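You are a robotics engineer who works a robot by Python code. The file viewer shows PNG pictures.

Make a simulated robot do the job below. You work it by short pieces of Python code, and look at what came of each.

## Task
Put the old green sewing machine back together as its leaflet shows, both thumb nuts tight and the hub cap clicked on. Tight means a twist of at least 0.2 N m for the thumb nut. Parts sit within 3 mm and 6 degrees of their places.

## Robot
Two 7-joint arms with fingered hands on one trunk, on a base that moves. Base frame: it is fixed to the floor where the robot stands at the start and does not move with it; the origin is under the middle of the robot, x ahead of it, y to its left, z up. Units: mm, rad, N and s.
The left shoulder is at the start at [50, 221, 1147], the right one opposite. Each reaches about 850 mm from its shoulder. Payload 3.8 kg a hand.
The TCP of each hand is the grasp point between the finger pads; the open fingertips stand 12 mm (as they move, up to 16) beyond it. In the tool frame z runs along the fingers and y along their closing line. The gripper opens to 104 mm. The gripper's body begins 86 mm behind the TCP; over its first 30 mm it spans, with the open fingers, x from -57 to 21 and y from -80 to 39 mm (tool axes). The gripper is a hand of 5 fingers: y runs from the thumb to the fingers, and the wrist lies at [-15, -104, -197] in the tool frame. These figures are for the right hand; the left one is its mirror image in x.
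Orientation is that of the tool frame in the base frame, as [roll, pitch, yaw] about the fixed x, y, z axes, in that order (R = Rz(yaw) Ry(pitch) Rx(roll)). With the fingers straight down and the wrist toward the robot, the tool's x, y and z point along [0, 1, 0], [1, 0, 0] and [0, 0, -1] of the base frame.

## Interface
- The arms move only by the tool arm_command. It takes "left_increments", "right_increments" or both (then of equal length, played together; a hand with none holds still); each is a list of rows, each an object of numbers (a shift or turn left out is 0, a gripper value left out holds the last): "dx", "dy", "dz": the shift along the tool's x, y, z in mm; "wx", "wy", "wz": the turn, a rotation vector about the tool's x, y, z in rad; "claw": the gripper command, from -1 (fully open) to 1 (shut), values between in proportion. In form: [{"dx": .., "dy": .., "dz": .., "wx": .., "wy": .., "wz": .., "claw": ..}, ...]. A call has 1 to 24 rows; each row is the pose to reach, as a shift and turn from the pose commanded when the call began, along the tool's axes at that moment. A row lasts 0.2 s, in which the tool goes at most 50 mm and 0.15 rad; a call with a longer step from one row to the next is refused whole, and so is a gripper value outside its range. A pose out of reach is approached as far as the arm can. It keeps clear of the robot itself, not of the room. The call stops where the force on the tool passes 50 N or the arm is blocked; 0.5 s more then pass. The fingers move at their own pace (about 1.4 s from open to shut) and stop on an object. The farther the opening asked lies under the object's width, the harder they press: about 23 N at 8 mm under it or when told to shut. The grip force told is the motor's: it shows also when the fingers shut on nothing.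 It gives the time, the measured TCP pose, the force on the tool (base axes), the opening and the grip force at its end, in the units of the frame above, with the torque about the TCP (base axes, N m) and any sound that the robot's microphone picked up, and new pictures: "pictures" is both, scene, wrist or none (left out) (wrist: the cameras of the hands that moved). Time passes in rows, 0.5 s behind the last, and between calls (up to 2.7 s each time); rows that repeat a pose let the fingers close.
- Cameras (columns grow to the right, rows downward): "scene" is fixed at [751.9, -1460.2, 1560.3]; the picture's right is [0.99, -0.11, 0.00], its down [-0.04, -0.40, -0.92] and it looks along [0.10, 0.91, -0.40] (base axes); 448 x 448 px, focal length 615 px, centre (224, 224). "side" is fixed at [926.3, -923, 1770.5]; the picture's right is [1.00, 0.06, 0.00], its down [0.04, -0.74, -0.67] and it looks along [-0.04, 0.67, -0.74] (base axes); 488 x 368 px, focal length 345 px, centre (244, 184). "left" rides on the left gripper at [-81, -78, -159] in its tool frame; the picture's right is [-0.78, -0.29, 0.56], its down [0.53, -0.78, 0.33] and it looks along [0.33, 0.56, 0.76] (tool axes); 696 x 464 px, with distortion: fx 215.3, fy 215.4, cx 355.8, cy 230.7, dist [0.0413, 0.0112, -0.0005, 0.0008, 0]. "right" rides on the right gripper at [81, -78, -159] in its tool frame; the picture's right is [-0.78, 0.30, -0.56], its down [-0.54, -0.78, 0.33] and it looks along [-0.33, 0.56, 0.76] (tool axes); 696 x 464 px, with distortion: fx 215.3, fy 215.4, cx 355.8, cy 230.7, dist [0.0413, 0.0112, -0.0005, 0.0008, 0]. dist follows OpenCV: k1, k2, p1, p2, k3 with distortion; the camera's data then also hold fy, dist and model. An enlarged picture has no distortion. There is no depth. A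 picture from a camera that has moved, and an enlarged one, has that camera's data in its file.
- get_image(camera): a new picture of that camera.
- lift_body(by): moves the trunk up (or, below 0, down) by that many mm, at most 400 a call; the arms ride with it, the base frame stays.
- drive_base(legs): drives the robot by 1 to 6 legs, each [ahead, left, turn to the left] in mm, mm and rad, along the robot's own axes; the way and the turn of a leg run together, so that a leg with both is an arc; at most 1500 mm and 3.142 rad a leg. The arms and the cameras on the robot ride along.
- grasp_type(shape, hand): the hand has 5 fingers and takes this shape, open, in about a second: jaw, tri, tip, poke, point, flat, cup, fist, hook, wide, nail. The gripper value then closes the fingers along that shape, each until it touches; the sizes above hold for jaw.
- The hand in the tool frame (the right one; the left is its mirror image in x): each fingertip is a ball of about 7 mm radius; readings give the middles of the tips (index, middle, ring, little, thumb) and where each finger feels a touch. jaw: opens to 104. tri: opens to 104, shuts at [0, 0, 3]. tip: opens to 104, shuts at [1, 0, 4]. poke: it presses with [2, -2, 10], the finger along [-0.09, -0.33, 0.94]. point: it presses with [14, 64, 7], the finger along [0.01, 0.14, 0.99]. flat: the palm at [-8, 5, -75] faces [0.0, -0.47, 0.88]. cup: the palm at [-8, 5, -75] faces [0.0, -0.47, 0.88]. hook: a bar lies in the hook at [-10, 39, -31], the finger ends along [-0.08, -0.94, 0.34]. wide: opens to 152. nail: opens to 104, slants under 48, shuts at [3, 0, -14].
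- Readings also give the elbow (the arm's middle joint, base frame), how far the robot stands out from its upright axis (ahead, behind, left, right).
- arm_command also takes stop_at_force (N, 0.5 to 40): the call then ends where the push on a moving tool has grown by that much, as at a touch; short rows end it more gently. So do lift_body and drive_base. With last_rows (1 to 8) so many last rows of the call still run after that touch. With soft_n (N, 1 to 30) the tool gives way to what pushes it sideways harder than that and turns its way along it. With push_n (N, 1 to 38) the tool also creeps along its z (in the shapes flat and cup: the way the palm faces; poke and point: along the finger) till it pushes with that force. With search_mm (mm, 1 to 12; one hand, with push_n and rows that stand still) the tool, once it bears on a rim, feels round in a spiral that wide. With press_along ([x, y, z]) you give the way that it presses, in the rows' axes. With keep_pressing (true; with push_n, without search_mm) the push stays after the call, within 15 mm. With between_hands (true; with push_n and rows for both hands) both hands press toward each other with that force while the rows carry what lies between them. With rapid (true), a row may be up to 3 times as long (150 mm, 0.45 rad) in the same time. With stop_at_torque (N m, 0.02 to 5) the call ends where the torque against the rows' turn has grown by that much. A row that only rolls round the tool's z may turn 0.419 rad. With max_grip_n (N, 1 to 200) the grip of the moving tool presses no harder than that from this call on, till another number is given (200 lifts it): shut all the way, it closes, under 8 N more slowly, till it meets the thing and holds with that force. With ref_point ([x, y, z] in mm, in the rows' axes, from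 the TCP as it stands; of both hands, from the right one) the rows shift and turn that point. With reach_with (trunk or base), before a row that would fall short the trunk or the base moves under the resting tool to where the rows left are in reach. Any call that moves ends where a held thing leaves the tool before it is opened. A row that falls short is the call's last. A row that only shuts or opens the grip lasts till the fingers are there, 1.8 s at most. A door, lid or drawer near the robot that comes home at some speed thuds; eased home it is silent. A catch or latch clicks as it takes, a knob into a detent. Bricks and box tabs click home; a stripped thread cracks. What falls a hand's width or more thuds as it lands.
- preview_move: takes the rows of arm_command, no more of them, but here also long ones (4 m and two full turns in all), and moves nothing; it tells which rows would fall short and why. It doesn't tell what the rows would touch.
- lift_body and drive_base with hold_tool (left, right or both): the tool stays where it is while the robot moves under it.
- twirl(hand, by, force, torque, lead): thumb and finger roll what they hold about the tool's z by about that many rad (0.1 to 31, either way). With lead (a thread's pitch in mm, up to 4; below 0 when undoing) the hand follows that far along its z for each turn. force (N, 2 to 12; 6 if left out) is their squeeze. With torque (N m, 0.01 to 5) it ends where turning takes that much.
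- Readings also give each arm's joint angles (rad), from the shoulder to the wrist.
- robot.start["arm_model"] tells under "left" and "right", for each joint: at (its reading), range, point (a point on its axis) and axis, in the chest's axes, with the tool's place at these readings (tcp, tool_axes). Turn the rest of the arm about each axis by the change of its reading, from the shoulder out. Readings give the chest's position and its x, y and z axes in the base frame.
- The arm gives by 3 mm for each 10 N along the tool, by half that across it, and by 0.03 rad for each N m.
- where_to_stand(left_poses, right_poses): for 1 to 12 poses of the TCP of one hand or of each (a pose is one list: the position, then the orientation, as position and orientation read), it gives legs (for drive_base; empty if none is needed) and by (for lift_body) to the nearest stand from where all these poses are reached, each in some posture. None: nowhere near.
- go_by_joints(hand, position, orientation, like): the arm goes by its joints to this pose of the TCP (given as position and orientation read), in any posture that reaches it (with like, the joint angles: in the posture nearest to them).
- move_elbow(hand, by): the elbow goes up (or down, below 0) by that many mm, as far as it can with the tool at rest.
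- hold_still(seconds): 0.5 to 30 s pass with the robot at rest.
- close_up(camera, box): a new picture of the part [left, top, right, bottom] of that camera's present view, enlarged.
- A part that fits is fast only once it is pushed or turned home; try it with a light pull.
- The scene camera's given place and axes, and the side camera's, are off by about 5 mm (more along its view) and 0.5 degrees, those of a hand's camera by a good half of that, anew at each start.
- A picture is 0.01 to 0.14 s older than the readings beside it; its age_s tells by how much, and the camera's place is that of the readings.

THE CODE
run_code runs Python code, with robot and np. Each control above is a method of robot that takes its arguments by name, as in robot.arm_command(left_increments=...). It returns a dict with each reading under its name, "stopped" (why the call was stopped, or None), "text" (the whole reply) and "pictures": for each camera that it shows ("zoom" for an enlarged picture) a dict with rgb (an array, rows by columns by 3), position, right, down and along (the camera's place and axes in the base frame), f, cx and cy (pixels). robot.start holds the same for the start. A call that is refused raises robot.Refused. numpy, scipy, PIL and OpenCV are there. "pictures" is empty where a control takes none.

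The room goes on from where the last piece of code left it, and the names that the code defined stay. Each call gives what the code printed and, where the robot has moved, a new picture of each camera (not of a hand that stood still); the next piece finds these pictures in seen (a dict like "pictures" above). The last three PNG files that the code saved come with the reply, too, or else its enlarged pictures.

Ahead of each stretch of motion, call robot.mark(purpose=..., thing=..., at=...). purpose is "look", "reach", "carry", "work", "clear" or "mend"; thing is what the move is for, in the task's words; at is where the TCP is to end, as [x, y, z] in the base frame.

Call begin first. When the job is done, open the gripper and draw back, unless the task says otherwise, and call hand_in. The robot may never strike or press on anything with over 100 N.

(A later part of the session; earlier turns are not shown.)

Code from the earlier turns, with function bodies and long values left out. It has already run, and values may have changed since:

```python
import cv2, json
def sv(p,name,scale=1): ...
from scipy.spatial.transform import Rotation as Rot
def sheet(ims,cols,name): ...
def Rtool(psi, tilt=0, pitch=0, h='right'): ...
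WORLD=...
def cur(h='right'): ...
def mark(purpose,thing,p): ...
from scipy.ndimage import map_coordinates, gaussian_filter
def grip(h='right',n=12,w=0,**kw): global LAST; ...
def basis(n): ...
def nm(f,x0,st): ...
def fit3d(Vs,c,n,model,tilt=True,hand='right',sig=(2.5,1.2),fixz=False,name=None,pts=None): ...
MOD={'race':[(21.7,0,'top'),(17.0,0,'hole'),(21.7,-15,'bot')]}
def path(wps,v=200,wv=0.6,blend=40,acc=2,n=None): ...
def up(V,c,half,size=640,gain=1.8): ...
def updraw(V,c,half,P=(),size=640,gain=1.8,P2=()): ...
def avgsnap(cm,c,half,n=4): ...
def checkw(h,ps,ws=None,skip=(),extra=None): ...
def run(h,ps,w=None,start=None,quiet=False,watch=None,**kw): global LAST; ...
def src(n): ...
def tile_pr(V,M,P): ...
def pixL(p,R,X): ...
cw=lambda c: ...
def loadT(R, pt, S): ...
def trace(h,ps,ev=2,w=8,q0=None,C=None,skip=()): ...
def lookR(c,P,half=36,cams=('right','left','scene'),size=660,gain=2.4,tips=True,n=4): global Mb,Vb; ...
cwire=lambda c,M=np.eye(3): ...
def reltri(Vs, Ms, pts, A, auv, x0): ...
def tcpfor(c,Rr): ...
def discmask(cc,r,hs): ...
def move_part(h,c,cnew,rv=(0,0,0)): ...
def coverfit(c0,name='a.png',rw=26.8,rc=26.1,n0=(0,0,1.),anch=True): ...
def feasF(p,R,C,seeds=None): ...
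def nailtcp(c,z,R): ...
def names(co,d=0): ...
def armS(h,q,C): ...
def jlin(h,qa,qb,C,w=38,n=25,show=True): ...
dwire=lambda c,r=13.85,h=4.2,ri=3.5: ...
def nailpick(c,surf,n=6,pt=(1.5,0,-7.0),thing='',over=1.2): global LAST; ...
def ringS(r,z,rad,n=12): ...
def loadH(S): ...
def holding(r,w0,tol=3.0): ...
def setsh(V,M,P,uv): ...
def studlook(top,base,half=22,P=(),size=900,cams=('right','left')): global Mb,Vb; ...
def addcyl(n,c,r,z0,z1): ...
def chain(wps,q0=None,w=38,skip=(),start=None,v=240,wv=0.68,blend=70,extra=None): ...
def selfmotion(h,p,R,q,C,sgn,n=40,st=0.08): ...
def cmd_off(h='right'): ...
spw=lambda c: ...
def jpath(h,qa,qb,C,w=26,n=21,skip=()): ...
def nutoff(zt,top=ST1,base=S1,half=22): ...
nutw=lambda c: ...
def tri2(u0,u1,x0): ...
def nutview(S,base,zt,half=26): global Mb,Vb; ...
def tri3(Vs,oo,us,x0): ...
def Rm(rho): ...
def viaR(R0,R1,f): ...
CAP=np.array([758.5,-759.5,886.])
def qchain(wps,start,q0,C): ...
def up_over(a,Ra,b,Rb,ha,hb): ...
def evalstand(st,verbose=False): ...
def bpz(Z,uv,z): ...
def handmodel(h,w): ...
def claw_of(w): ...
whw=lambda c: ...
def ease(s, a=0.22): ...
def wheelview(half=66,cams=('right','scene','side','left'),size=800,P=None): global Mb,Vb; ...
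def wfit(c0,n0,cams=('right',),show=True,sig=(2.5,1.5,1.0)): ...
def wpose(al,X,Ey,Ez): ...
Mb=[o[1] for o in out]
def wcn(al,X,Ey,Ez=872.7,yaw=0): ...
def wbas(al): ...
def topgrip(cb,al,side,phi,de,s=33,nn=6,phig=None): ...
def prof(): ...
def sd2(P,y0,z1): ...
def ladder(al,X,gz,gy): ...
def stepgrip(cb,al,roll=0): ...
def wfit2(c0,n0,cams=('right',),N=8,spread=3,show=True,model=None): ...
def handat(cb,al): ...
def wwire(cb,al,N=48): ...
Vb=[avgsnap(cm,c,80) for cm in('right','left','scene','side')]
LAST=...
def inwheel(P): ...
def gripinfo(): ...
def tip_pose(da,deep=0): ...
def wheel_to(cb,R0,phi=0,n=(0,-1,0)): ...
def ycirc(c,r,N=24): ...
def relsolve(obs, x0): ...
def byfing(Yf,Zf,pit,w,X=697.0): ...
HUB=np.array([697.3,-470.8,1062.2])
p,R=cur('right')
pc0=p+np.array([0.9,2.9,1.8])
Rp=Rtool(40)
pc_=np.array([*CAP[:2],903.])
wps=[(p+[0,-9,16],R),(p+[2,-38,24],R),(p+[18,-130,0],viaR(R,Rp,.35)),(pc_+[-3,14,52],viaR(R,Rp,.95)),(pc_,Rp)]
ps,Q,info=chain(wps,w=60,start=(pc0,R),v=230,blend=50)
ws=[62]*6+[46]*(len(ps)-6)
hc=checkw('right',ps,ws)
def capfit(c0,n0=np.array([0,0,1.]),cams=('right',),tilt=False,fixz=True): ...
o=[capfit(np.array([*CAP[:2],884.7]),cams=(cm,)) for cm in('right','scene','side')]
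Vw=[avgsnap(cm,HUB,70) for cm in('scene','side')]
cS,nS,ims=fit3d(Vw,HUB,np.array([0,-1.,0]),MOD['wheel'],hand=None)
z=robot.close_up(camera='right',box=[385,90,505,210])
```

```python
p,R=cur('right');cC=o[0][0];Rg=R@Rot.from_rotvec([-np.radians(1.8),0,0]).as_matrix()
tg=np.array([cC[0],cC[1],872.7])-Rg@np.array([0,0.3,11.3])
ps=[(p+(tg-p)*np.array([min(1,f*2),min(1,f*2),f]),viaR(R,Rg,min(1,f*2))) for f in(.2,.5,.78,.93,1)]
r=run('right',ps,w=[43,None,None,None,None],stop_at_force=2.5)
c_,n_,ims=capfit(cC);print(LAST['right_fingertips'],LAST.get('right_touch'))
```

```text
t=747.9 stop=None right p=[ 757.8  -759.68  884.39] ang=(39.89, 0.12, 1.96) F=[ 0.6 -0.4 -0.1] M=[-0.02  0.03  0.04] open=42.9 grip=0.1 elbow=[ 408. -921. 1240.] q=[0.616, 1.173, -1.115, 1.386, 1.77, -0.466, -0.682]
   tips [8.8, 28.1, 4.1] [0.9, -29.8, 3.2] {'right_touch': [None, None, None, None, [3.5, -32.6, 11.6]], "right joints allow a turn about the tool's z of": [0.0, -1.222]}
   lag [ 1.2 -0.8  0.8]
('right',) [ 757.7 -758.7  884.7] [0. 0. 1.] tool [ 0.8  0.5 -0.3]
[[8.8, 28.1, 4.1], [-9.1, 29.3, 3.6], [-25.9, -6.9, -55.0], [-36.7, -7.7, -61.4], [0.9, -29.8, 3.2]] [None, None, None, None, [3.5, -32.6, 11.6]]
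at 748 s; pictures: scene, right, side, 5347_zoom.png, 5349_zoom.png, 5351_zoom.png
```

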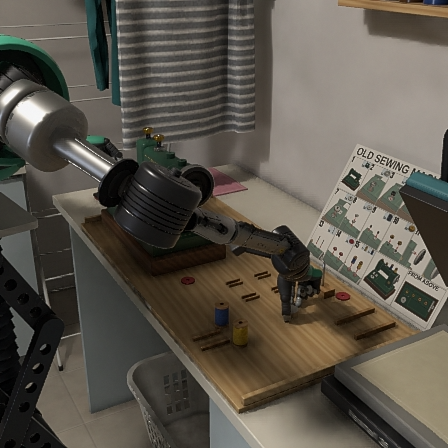

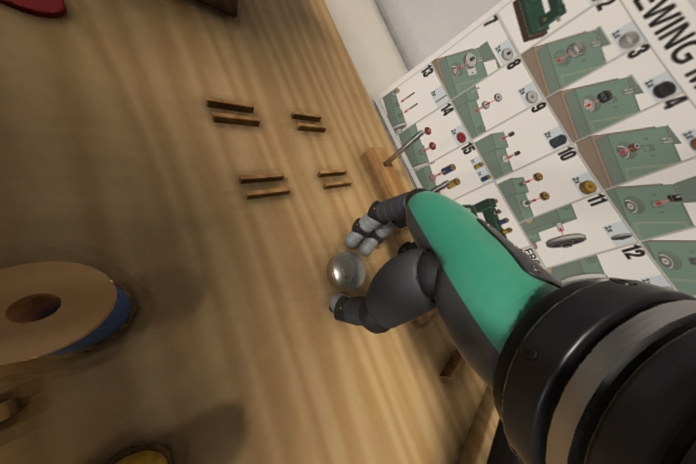

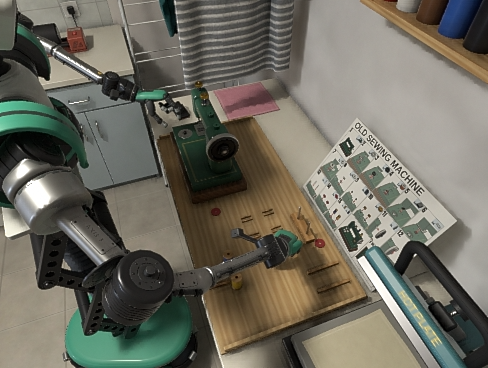

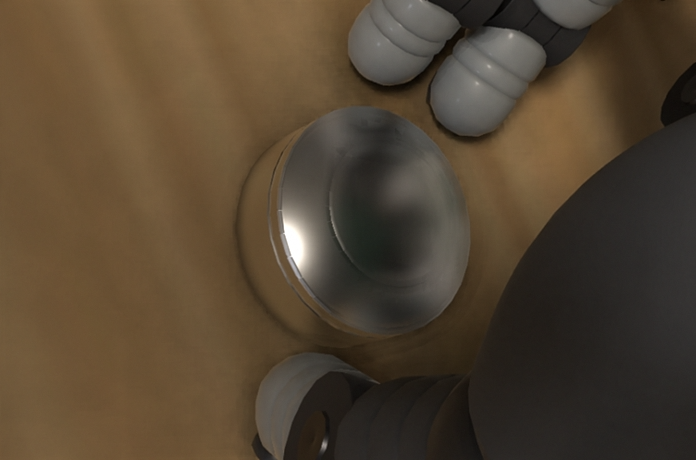

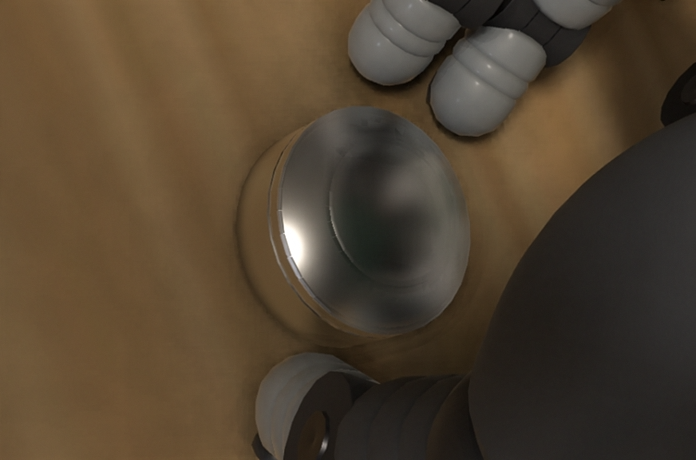

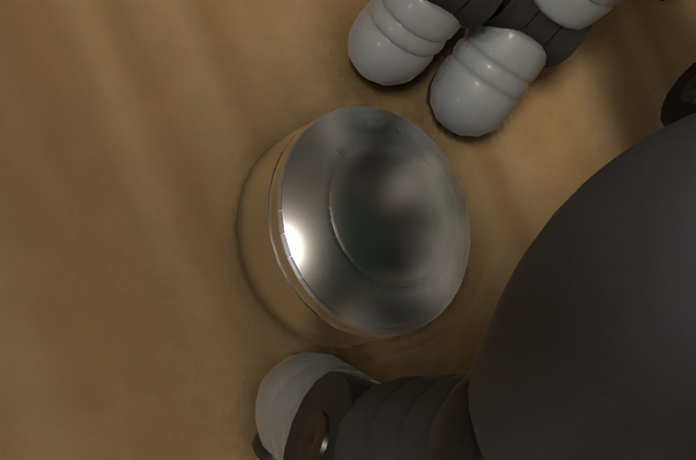

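```python
grip('right',8);print(LAST['right_fingertips'],LAST.get('right_touch'))
c_,n_,ims=capfit(c_);p,R=cur('right');capl=R.T@(c_-p);capn=R.T@n_
mark('carry','hub cap',HUB+[0,-25,0])
r=run('right',path([(p,R),(p+[0,0,12],R)],n=3));print(LAST['right_fingertips'],LAST.get('right_touch'))
p,R=cur('right');c_,n_,ims=capfit(p+R@capl,R@capn,cams=('right','scene'),tilt=True,fixz=False);sheet([np.array(i) for i in ims],2,'a.png')
c2,n2,_=capfit(p+R@capl,R@capn,cams=('right',),tilt=True,fixz=False);print(np.degrees(R.T@n2).round(1),np.degrees(capn).round(1))
```

```text
t=749.4 stop=None right p=[ 757.91 -759.45  884.11] ang=(39.91, 0.13, 1.96) F=[ 0.1 -0.1  0.5] M=[0.03 0.04 0.01] open=28.1 grip=5.4 elbow=[ 408. -921. 1240.] q=[0.616, 1.173, -1.115, 1.386, 1.77, -0.466, -0.682]
   tips [8.3, 22.4, 4.0] [0.0, -22.2, 2.9] {'right_mean force': [-0.02, 0.02, 0.93], 'right_touch': [[7.5, 17.2, 3.0], [-6.4, 16.6, 3.1], None, None, [2.2, -17.2, 3.9]], "right joints allow a turn about the tool's z of": [0.0, -1.222]}
   lag [ 1.5 -1.3  1.3]
[[8.3, 22.4, 4.0], [-8.9, 19.9, 4.5], [-24.6, -7.2, -59.9], [-36.0, -7.6, -66.4], [0.0, -22.2, 2.9]] [[7.5, 17.2, 3.0], [-6.4, 16.6, 3.1], None, None, [2.2, -17.2, 3.9]]
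('right',) [ 759.3 -757.4  884.7] [0. 0. 1.] tool [ 0.7  2.4 -0.5]
t=750.4 stop=None right p=[ 757.84 -760.1   895.68] ang=(39.98, 0.16, 1.84) F=[ 0.1 -0.4 -1.3] M=[0.   0.01 0.01] open=28.4 grip=5.2 elbow=[ 407. -925. 1249.] q=[0.628, 1.197, -1.114, 1.419, 1.751, -0.478, -0.649]
   tips [8.3, 22.4, 4.0] [0.0, -22.2, 2.9] {'right_touch': [[6.4, 17.8, 3.1], [-5.9, 16.4, 3.4], None, None, [1.2, -17.2, 3.1]], "right joints allow a turn about the tool's z of": [0.0, -1.396]}
   lag [ 1.8 -0.4  1.5]
[[8.3, 22.4, 4.0], [-8.9, 19.9, 4.5], [-24.9, -5.4, -65.0], [-35.7, -6.5, -69.9], [0.0, -22.2, 2.9]] [[6.4, 17.8, 3.1], [-5.9, 16.4, 3.4], None, None, [1.2, -17.2, 3.1]]
('right', 'scene') [ 758.6 -758.2  896.3] [-0.013  0.018  1.   ] tool [ 1.   1.8 -0.5]
('right',) [ 758.  -758.2  897.1] [-0.007 -0.004  1.   ] tool [ 1.4  1.4 -1.3]
[ -0.1   1.4 -57.3] [ -0.1   2.  -57.3]
at 750 s; pictures: scene, right, side, a.png
```

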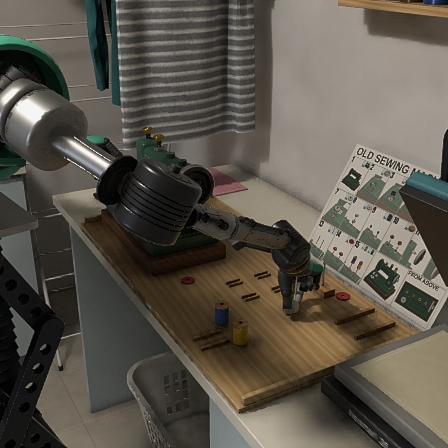

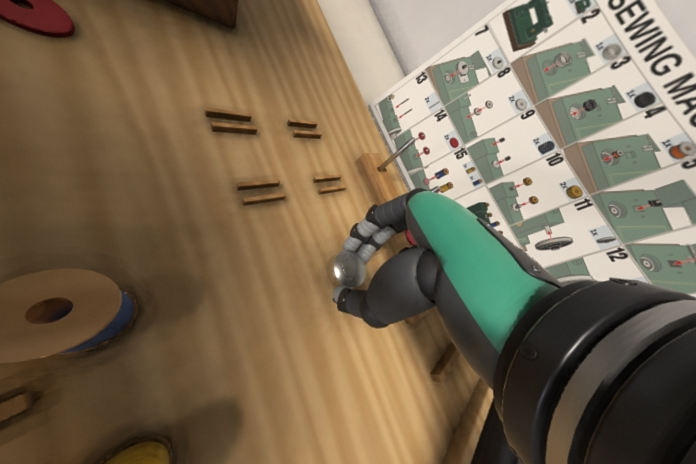

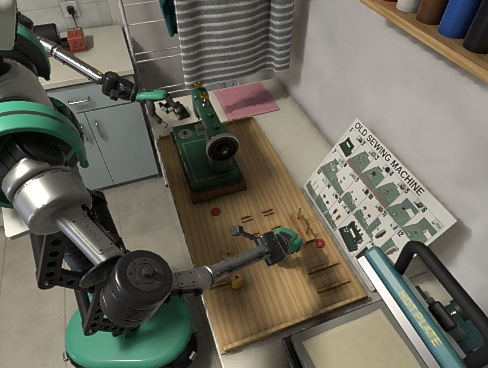

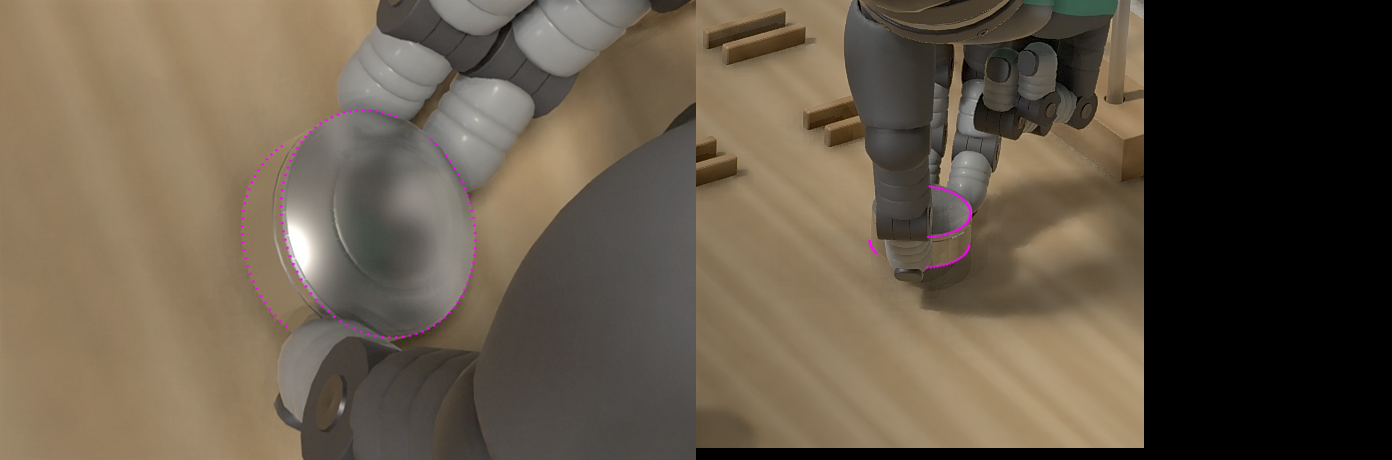

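```python
p,R=cur('right');rim_l=np.array([0.8,1.8,11.5]);capn=np.array([0,0.032,-1.]);capn/=np.linalg.norm(capn)
def align(R0,nl,n):
    n0=R0@nl;ax=np.cross(n0,n);return Rot.from_rotvec(ax/max(np.linalg.norm(ax),1e-9)*np.arccos(np.clip(n0@n,-1,1))).as_matrix()@R0
Rh=align(Rm(80),capn,np.array([0,-1.,0]));ph=HUB+[0,-13,0]-Rh@rim_l
wps=[(p+[-2,4,45],viaR(R,Rh,.04)),(ph+[12,-80,-14],viaR(R,Rh,.85)),(ph+[0,-20,0],Rh),(ph,Rh)]
ps,Q,info=chain(wps,w=30,v=220,blend=55);print(info);checkw('right',ps,skip=('cap',))
```

```text
{'n': 25, 'err': 0.1, 'm': 0.69, 'dq': 0.16, 'q6min': 0.48, 'arm': (112, 'presslid'), 'hand': ('tips/hub', 14.7), 'end': [0.83, 1.13, -1.2, 1.82, 1.96, -0.67, 1.89]}
25 rows; hand [33, 46, 68, 77, 76, 76, 79, 83, 87, 93, 96, 100, 106, 112, 119, 115, 103, 88, 69, 48, 34, 23, 17, 15, 14] ('tips/hub', 14.5) arm (112, 'presslid') ikerr 0.1 margin 0.68 end [ 0.83  1.13 -1.2   1.83  1.95 -0.68  1.9 ]
  steps 23 0.131 every row is in reach
at 750 s; pictures: scene, side
```

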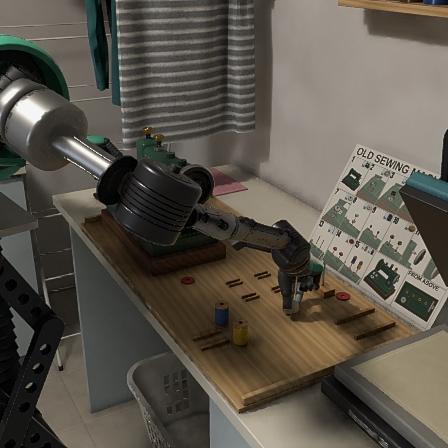

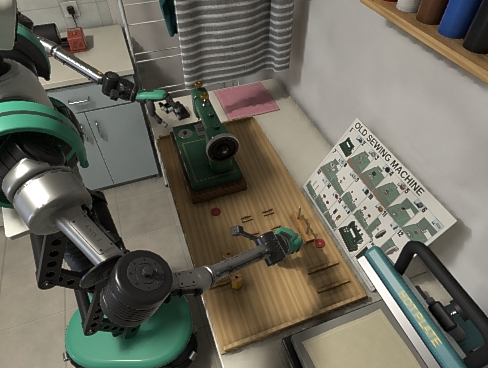

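```python
mark('carry','hub cap',ph);WORLD.pop('cap',None)
r=run('right',ps,watch=.5);print(LAST['right_fingertips'],LAST.get('right_touch'))
p,R=cur('right')
c2,n2,ims=capfit(p+R@np.array([1,1.8,-.6]),R@capn,cams=('right',),tilt=True,fixz=False);print(np.degrees(R.T@n2).round(1));sv(np.array(ims[0]),'c.png')
cW,nW=wfit2(HUB+[-1,1,0],np.array([0,-1.,0]),N=5,spread=2,model=MOD['wheel'][2:])
lookR(HUB+[0,-8,0],[],half=40,tips=False,cams=('right','scene','side'),size=660)
```

```text
t=756.0 stop=None right p=[ 698.28 -496.34 1067.69] ang=(-9.11, -80.77, -80.12) F=[-0.4 -0.2  0.7] M=[-0.01  0.02  0.03] open=28.4 grip=5.5 elbow=[ 433. -909. 1260.] q=[0.848, 1.14, -1.215, 1.827, 1.977, -0.679, 1.887]
   tips [8.3, 22.4, 4.0] [0.0, -22.2, 2.9] {'right_touch': [[7.2, 17.1, 3.2], [-6.4, 16.0, 5.0], None, None, [0.5, -15.6, 3.2]], "right joints allow a turn about the tool's z of": [1.92, -4.014]}
   lag [-1.5  0.3 -1.5]
[[8.3, 22.4, 4.0], [-8.9, 19.9, 4.5], [-24.9, -5.4, -65.0], [-35.7, -6.5, -69.9], [0.0, -22.2, 2.9]] [[7.2, 17.1, 3.2], [-6.4, 16.0, 5.0], None, None, [0.5, -15.6, 3.2]]
('right',) [ 700.1 -496.5 1066.6] [ 0.086 -0.995  0.052] tool [ 1.6  1.4 -0.1]
[  5.1  -0.6 -57.1]
688.65 [ 695.6 -467.5 1060.6] [-0.005 -1.    -0.026] alpha 91.5 tool [-3.7  5.8 29. ] [-0.8  3. ]
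688.52 [ 695.6 -467.6 1060.6] [-0.005 -1.    -0.026] alpha 91.5 tool [-3.7  5.8 29. ] [-0.8  3. ]
679.55 [ 696.1 -469.5 1061.1] [ 0.041 -0.999  0.006] alpha 89.7 tool [-3.1  5.4 27. ] [2.1 1.6]
at 756 s; pictures: scene, right, side, c.png, b.png, a.png
```

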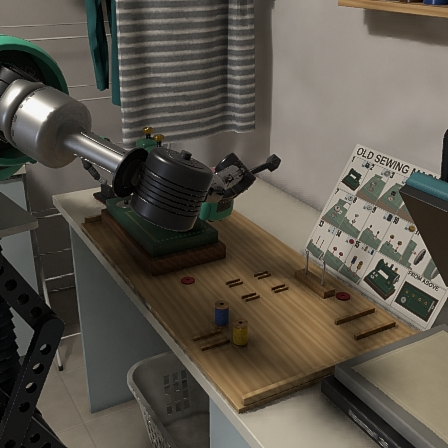

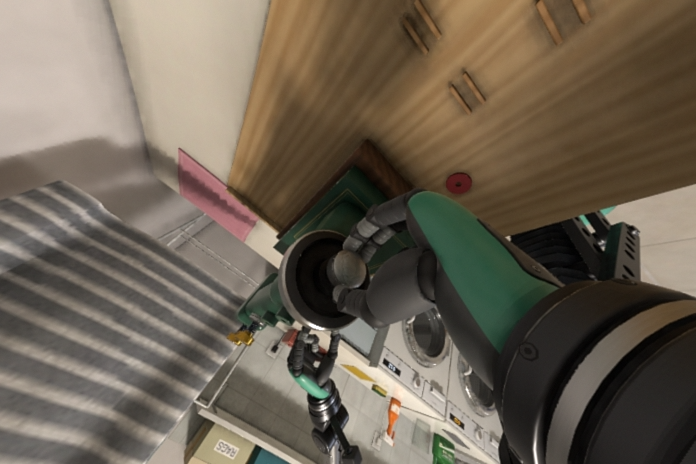

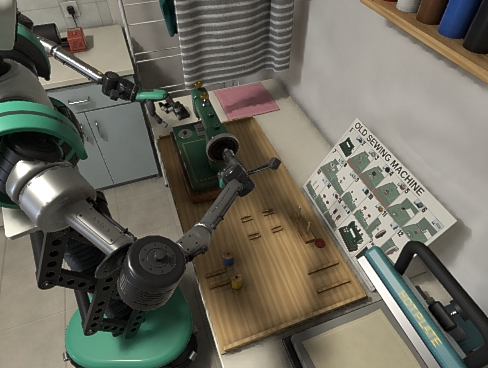

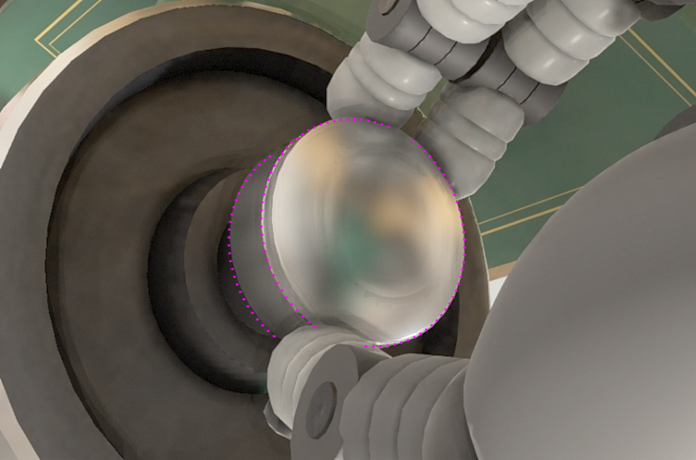

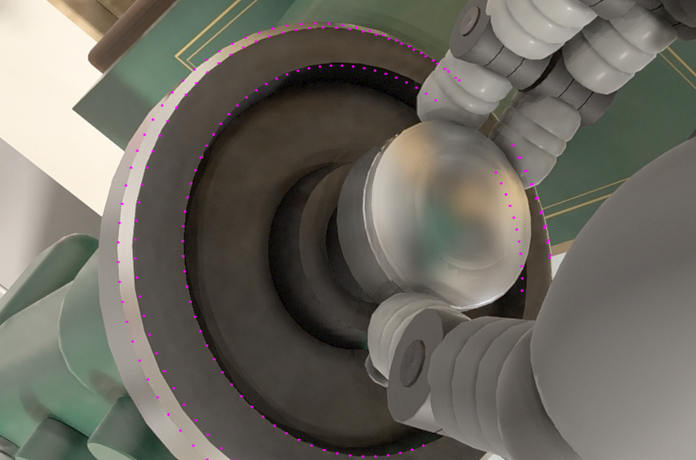

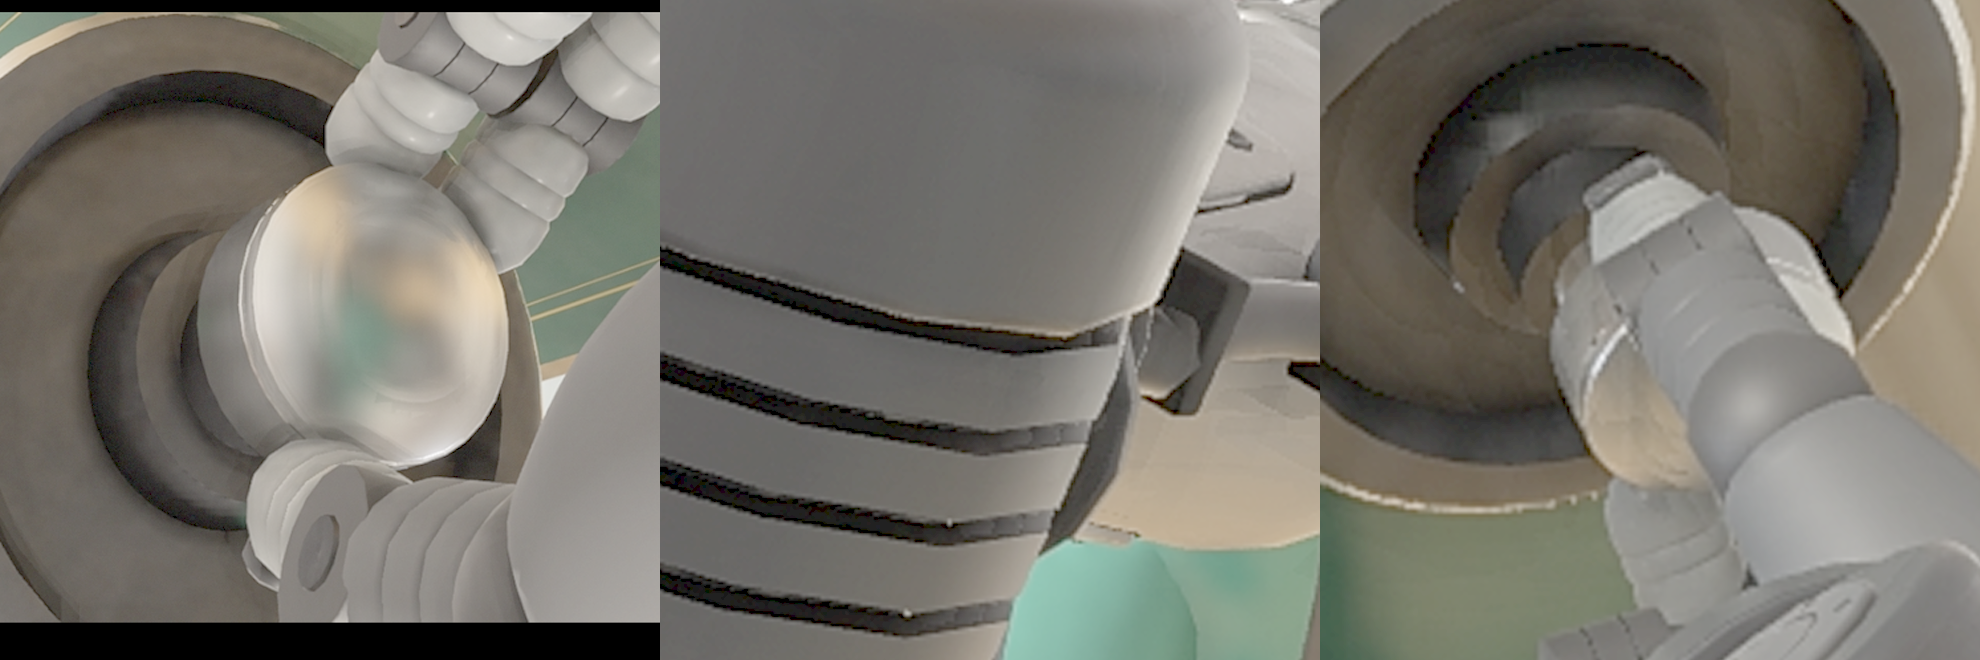

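```python
p,R=cur('right');rimw=p+R@rim_l;print(rimw.round(1))
d=np.array([697.2,-474.0,1062.4])-rimw;print(d.round(1))
r=run('right',[(p+d*np.array([min(1,f*1.6),f,min(1,f*1.6)]),R) for f in(.25,.62,.9,1)],stop_at_force=2)
p,R=cur('right');rimw=p+R@rim_l;print(rimw.round(1))
MOD['cap']=[(17,0,'top'),(17,-2.7,'bot'),(17,-12,'bot')]
MOD['wheel2']=MOD['wheel'][2:]
def capwire(rim,n,N=36):
    a,b,_=basis(n);t=np.linspace(0,2*np.pi,N,endpoint=False);e=np.cos(t)[:,None]*a+np.sin(t)[:,None]*b
    return np.r_[rim+17*e,rim+12*n+17*e]
def hubwire(h): return np.r_[ycirc(h+[0,9.8,0],18,36),ycirc(h+[0,20.6,0],18,36),ycirc(h+[0,12.1,0],41,72)]
def capview(h=HUB):
    global Vb,Mb
    p,R=cur('right');Vb=[avgsnap(cm,HUB,50) for cm in('right','side')]
    out=[updraw(V,HUB+[0,2,0],40,P=capwire(p+R@rim_l,R@capn),P2=hubwire(h),size=960,gain=2.8) for V in Vb];Mb=[o[1] for o in out];sheet([o[0] for o in out],2,'a.png')
capview()
```

```text
[ 699.4 -484.9 1065.7]
[-2.2 10.9 -3.3]
t=757.1 stop=None right p=[ 695.9  -484.46 1063.88] ang=(-9.5, -80.42, -80.02) F=[-0.2  0.4 -0.6] M=[0.02 0.   0.01] open=28.4 grip=5.5 elbow=[ 438. -904. 1252.] q=[0.853, 1.115, -1.229, 1.831, 1.939, -0.661, 1.925]
   tips [8.3, 22.4, 4.0] [0.0, -22.2, 2.9] {'right_touch': [[6.4, 17.7, 3.8], [-5.7, 16.1, 4.2], None, None, [0.4, -16.0, 2.6]], "right joints allow a turn about the tool's z of": [1.92, -6.283]}
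   lag [-1.1 -0.7 -0.7]
[ 697.  -473.  1061.9]
at 757 s; pictures: scene, right, side, a.png
```

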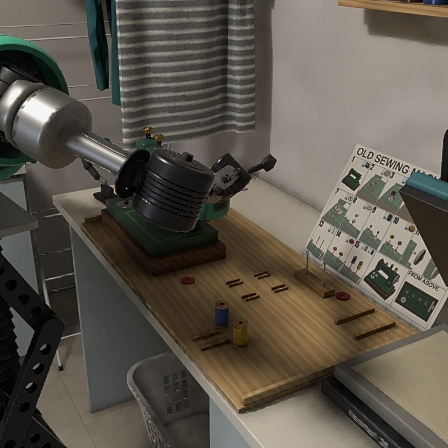

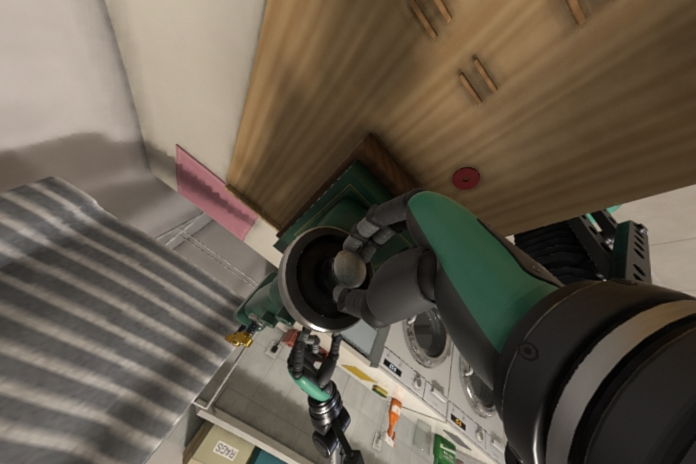

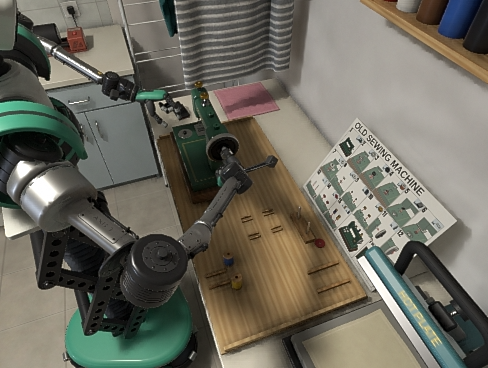

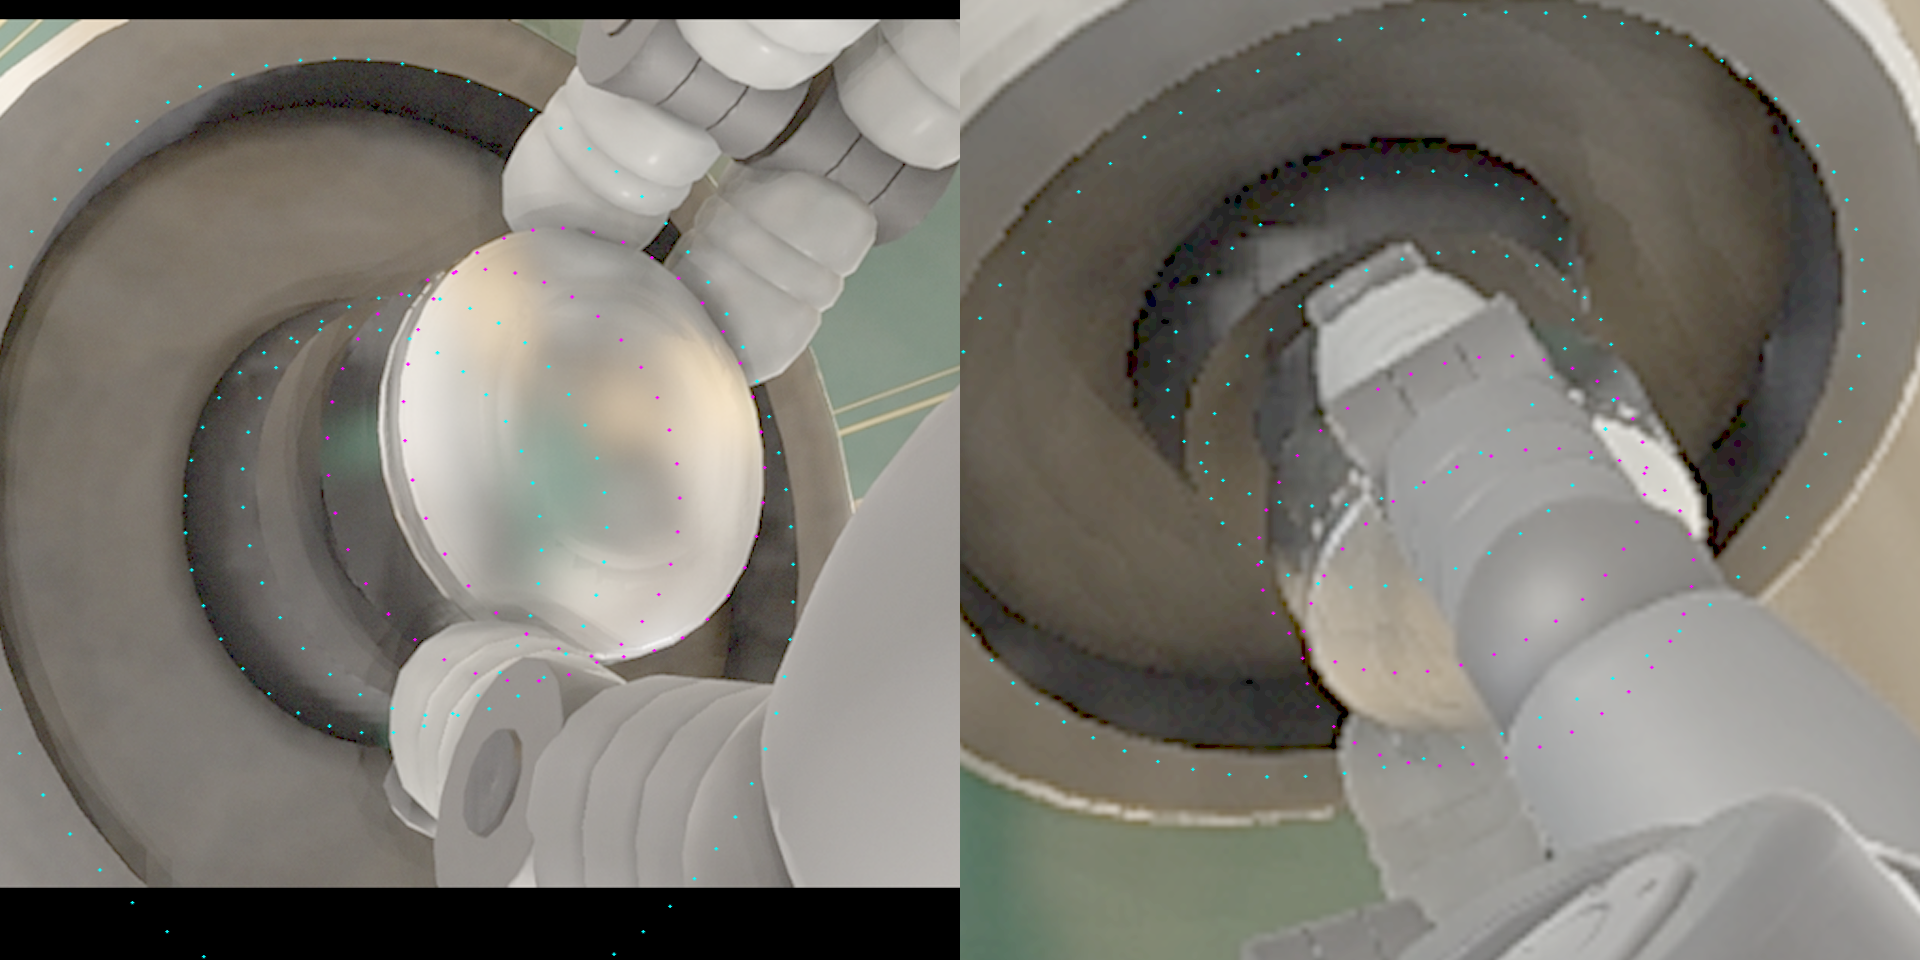

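```python
p,R=cur('right')
def shifted(V,M,P,sh,im,col):
    for u,v in tile_pr(V,M,P)+sh: cv2.circle(im,(int(round(u*16)),int(round(v*16))),20,col,-1,cv2.LINE_AA,4)
def fitshift(im,V,M,circles,x0=(0,0),mask=None,sig=(5,2.5)):
    g=im.astype(float).mean(2);out=np.array(x0,float)
    uv=np.concatenate([tile_pr(V,M,c) for c in circles]);tn=np.concatenate([np.roll(tile_pr(V,M,c),-1,0)-np.roll(tile_pr(V,M,c),1,0) for c in circles]);nr=tn[:,::-1]*[1,-1]/np.linalg.norm(tn,axis=1)[:,None]
    keep=(uv>8).all(1)&(uv<len(g)-8).all(1)&(mask(uv) if mask else True);uv,nr=uv[keep],nr[keep]
    for s in sig:
        gx,gy=gaussian_filter(g,s,order=(0,1)),gaussian_filter(g,s,order=(1,0))
        out=nm(lambda x:-np.sqrt(np.abs(map_coordinates(gx,(uv+x).T[::-1],order=1)*nr[:,0]+map_coordinates(gy,(uv+x).T[::-1],order=1)*nr[:,1])).sum(),out,np.full(2,s*.8))
    return out
ims=[];SHF=[]
for V,x0w,x0c,mk in zip(Vb,((8,0),(-22,-30)),((-3,0),(8,-32)),(lambda uv:(uv[:,0]<330)|((uv[:,1]<120)&(uv[:,0]<520))|((uv[:,0]>770)&(uv[:,1]>420)&(uv[:,1]<580)),lambda uv:(uv[:,0]<290)|(uv[:,1]<220)|((uv[:,0]>800)&(uv[:,1]<520)))):
    im,M=up(V,HUB+[0,2,0],40,960,2.8)
    sw=fitshift(im,V,M,[ycirc(HUB+[0,9.8,0],18,90),ycirc(HUB+[0,20.6,0],18,90),ycirc(HUB+[0,12.1,0],40.5,160)],x0w,mk);print(sw.round(1))
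    im=im.copy();shifted(V,M,np.r_[ycirc(HUB+[0,9.8,0],18,36),ycirc(HUB+[0,20.6,0],18,36),ycirc(HUB+[0,12.1,0],40.5,72)],sw,im,(0,255,255));shifted(V,M,capwire(p+R@rim_l,R@capn,48),np.array(x0c),im,(255,0,255));ims.append(im);SHF.append((V,M,sw))
sheet(ims,2,'a.png')
```

```text
[14.2 -4.2]
[-18.7 -21.5]
at 757 s; pictures: a.png
```

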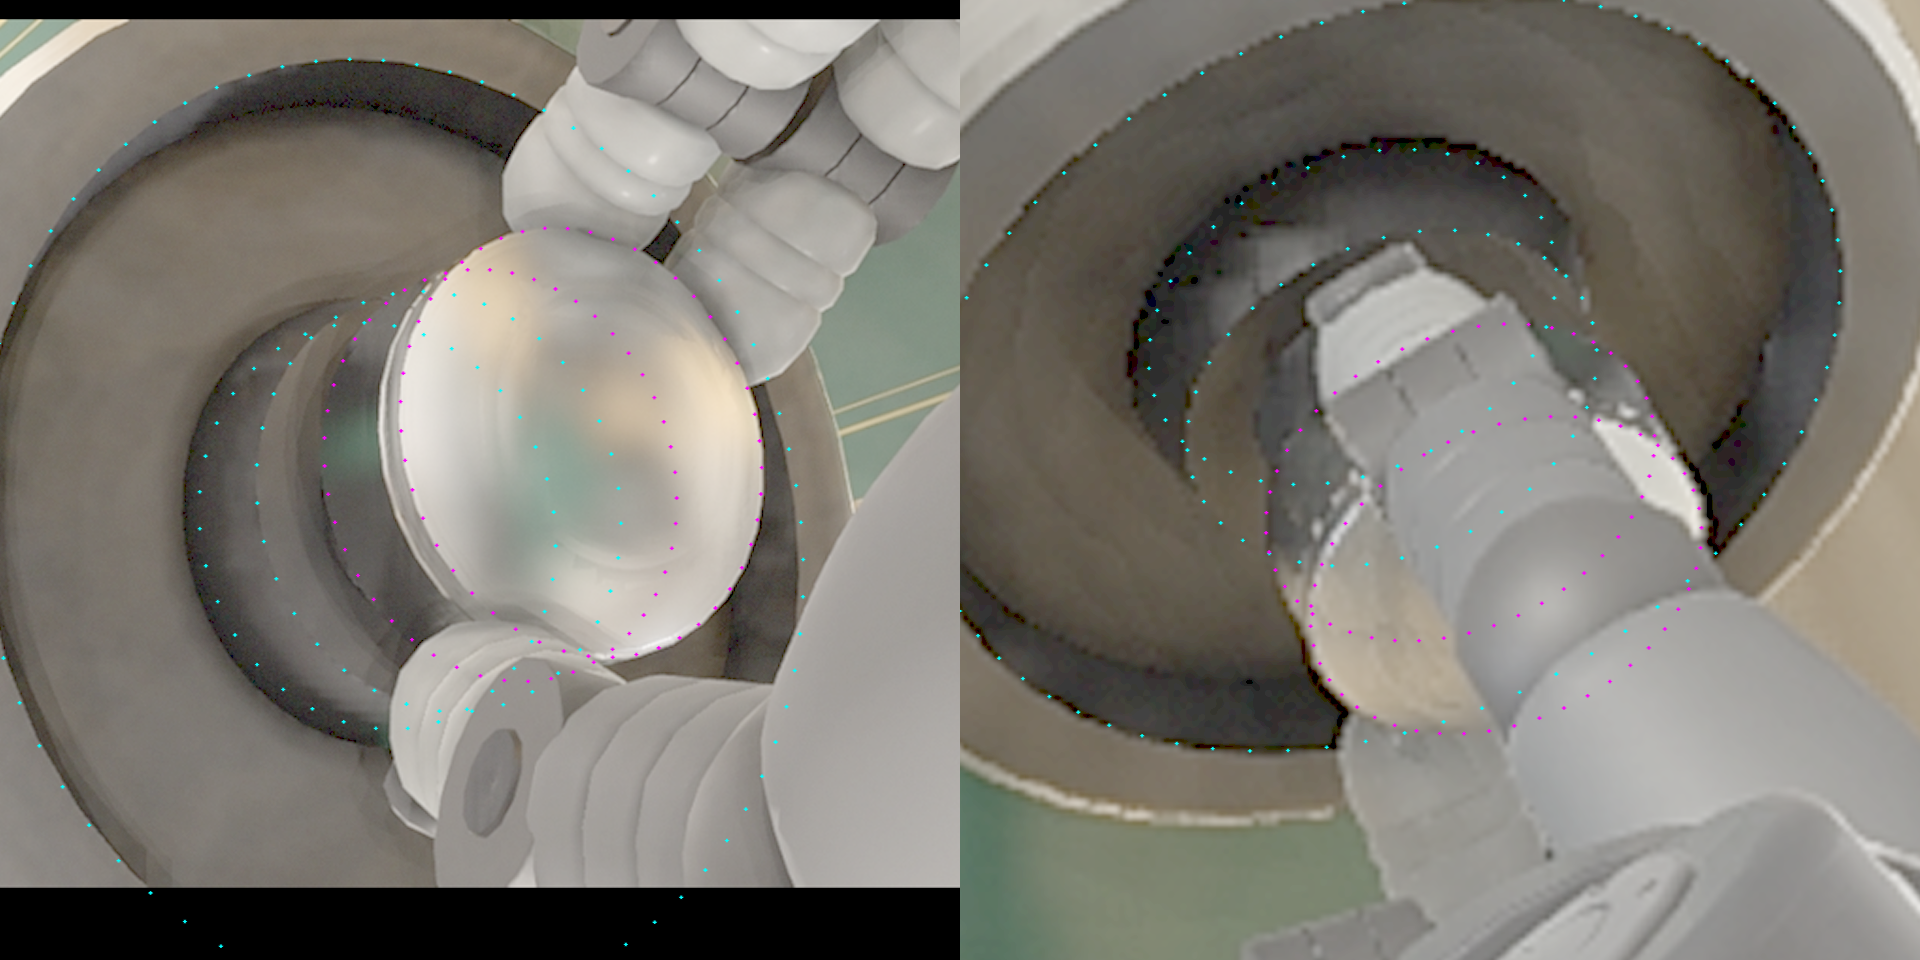

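```python
rimw=p+R@rim_l
obs=[(V,M,HUB,tile_pr(V,M,HUB)+sw,tile_pr(V,M,rimw)+np.array(sc_)) for (V,M,sw),sc_ in zip(SHF,((-4,0),(10,-34)))]
x,res=relsolve(obs,rimw);print(x,res,'offset',(x-HUB).round(1))
for V,M,_ in SHF: print([((tile_pr(V,M,HUB+e)-tile_pr(V,M,HUB))).round(1).tolist() for e in np.eye(3)])
```

```text
[ 699.  -475.  1064.4] [ 0.01 -0.    0.   -0.01] offset [ 1.7 -4.2  2.2]
[[-8.8, -7.5], [-6.3, 2.5], [-5.4, 9.5]]
[[11.4, -2.8], [-3.7, -7.6], [-0.5, -8.9]]
at 757 s; pictures: none, as the robot has not moved
```

```python
p,R=cur('right');mark('work','hub cap',p+[-1.7,13,-1.8])
ps=[(p+d,R) for d in np.array([[-1.2,.3,-1.2],[-1.7,1.5,-1.8],[-1.7,3.2,-1.8],[-1.7,5,-1.8],[-1.7,7,-1.8],[-1.7,9,-1.8],[-1.7,11,-1.8],[-1.7,13,-1.8],[-1.7,14.5,-1.8]])]
r=run('right',ps,stop_at_force=3)
p1,R1=cur('right');print((p1-p).round(1),LAST['right_fingertips'],LAST.get('right_touch'),[l for l in LAST['text'].split('\n') if 'sound' in l.lower() or 'click' in l.lower()])
capview()
```

```text
t=759.2 stop=stopped in row 8 (right hand): the force on the tool changed by as much as was asked; the commanded pose now lies on the row's line, as far along as the tool got right p=[ 693.39 -474.11 1060.94] ang=(-9.5, -80.39, -80.12) F=[ 0.4 -0.8  1.1] M=[ 0.06  0.03 -0.02] open=27.7 grip=7.5 elbow=[ 443. -900. 1252.] q=[0.855, 1.094, -1.236, 1.831, 1.909, -0.651, 1.951]
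   tips [9.4, 21.8, 3.8] [-0.3, -20.5, 2.8] {'right_touch': [[8.2, 16.7, 1.4], [-5.8, 14.6, 4.1], None, None, [2.4, -15.7, 2.0]], "right joints allow a turn about the tool's z of": [1.92, -6.283], 'stopped in row 8 (right hand)': "the force on the tool changed by as much as was asked; the commanded pose now lies on the row's line, as far along as the tool got"}
   lag [-0.3 -2.4  0.5]
[-2.5 10.3 -2.9] [[9.4, 21.8, 3.8], [-10.2, 18.9, 3.6], [-25.3, -3.5, -64.7], [-35.7, -6.5, -69.9], [-0.3, -20.5, 2.8]] [[8.2, 16.7, 1.4], [-5.8, 14.6, 4.1], None, None, [2.4, -15.7, 2.0]] []
at 759 s; pictures: scene, right, side, a.png
```

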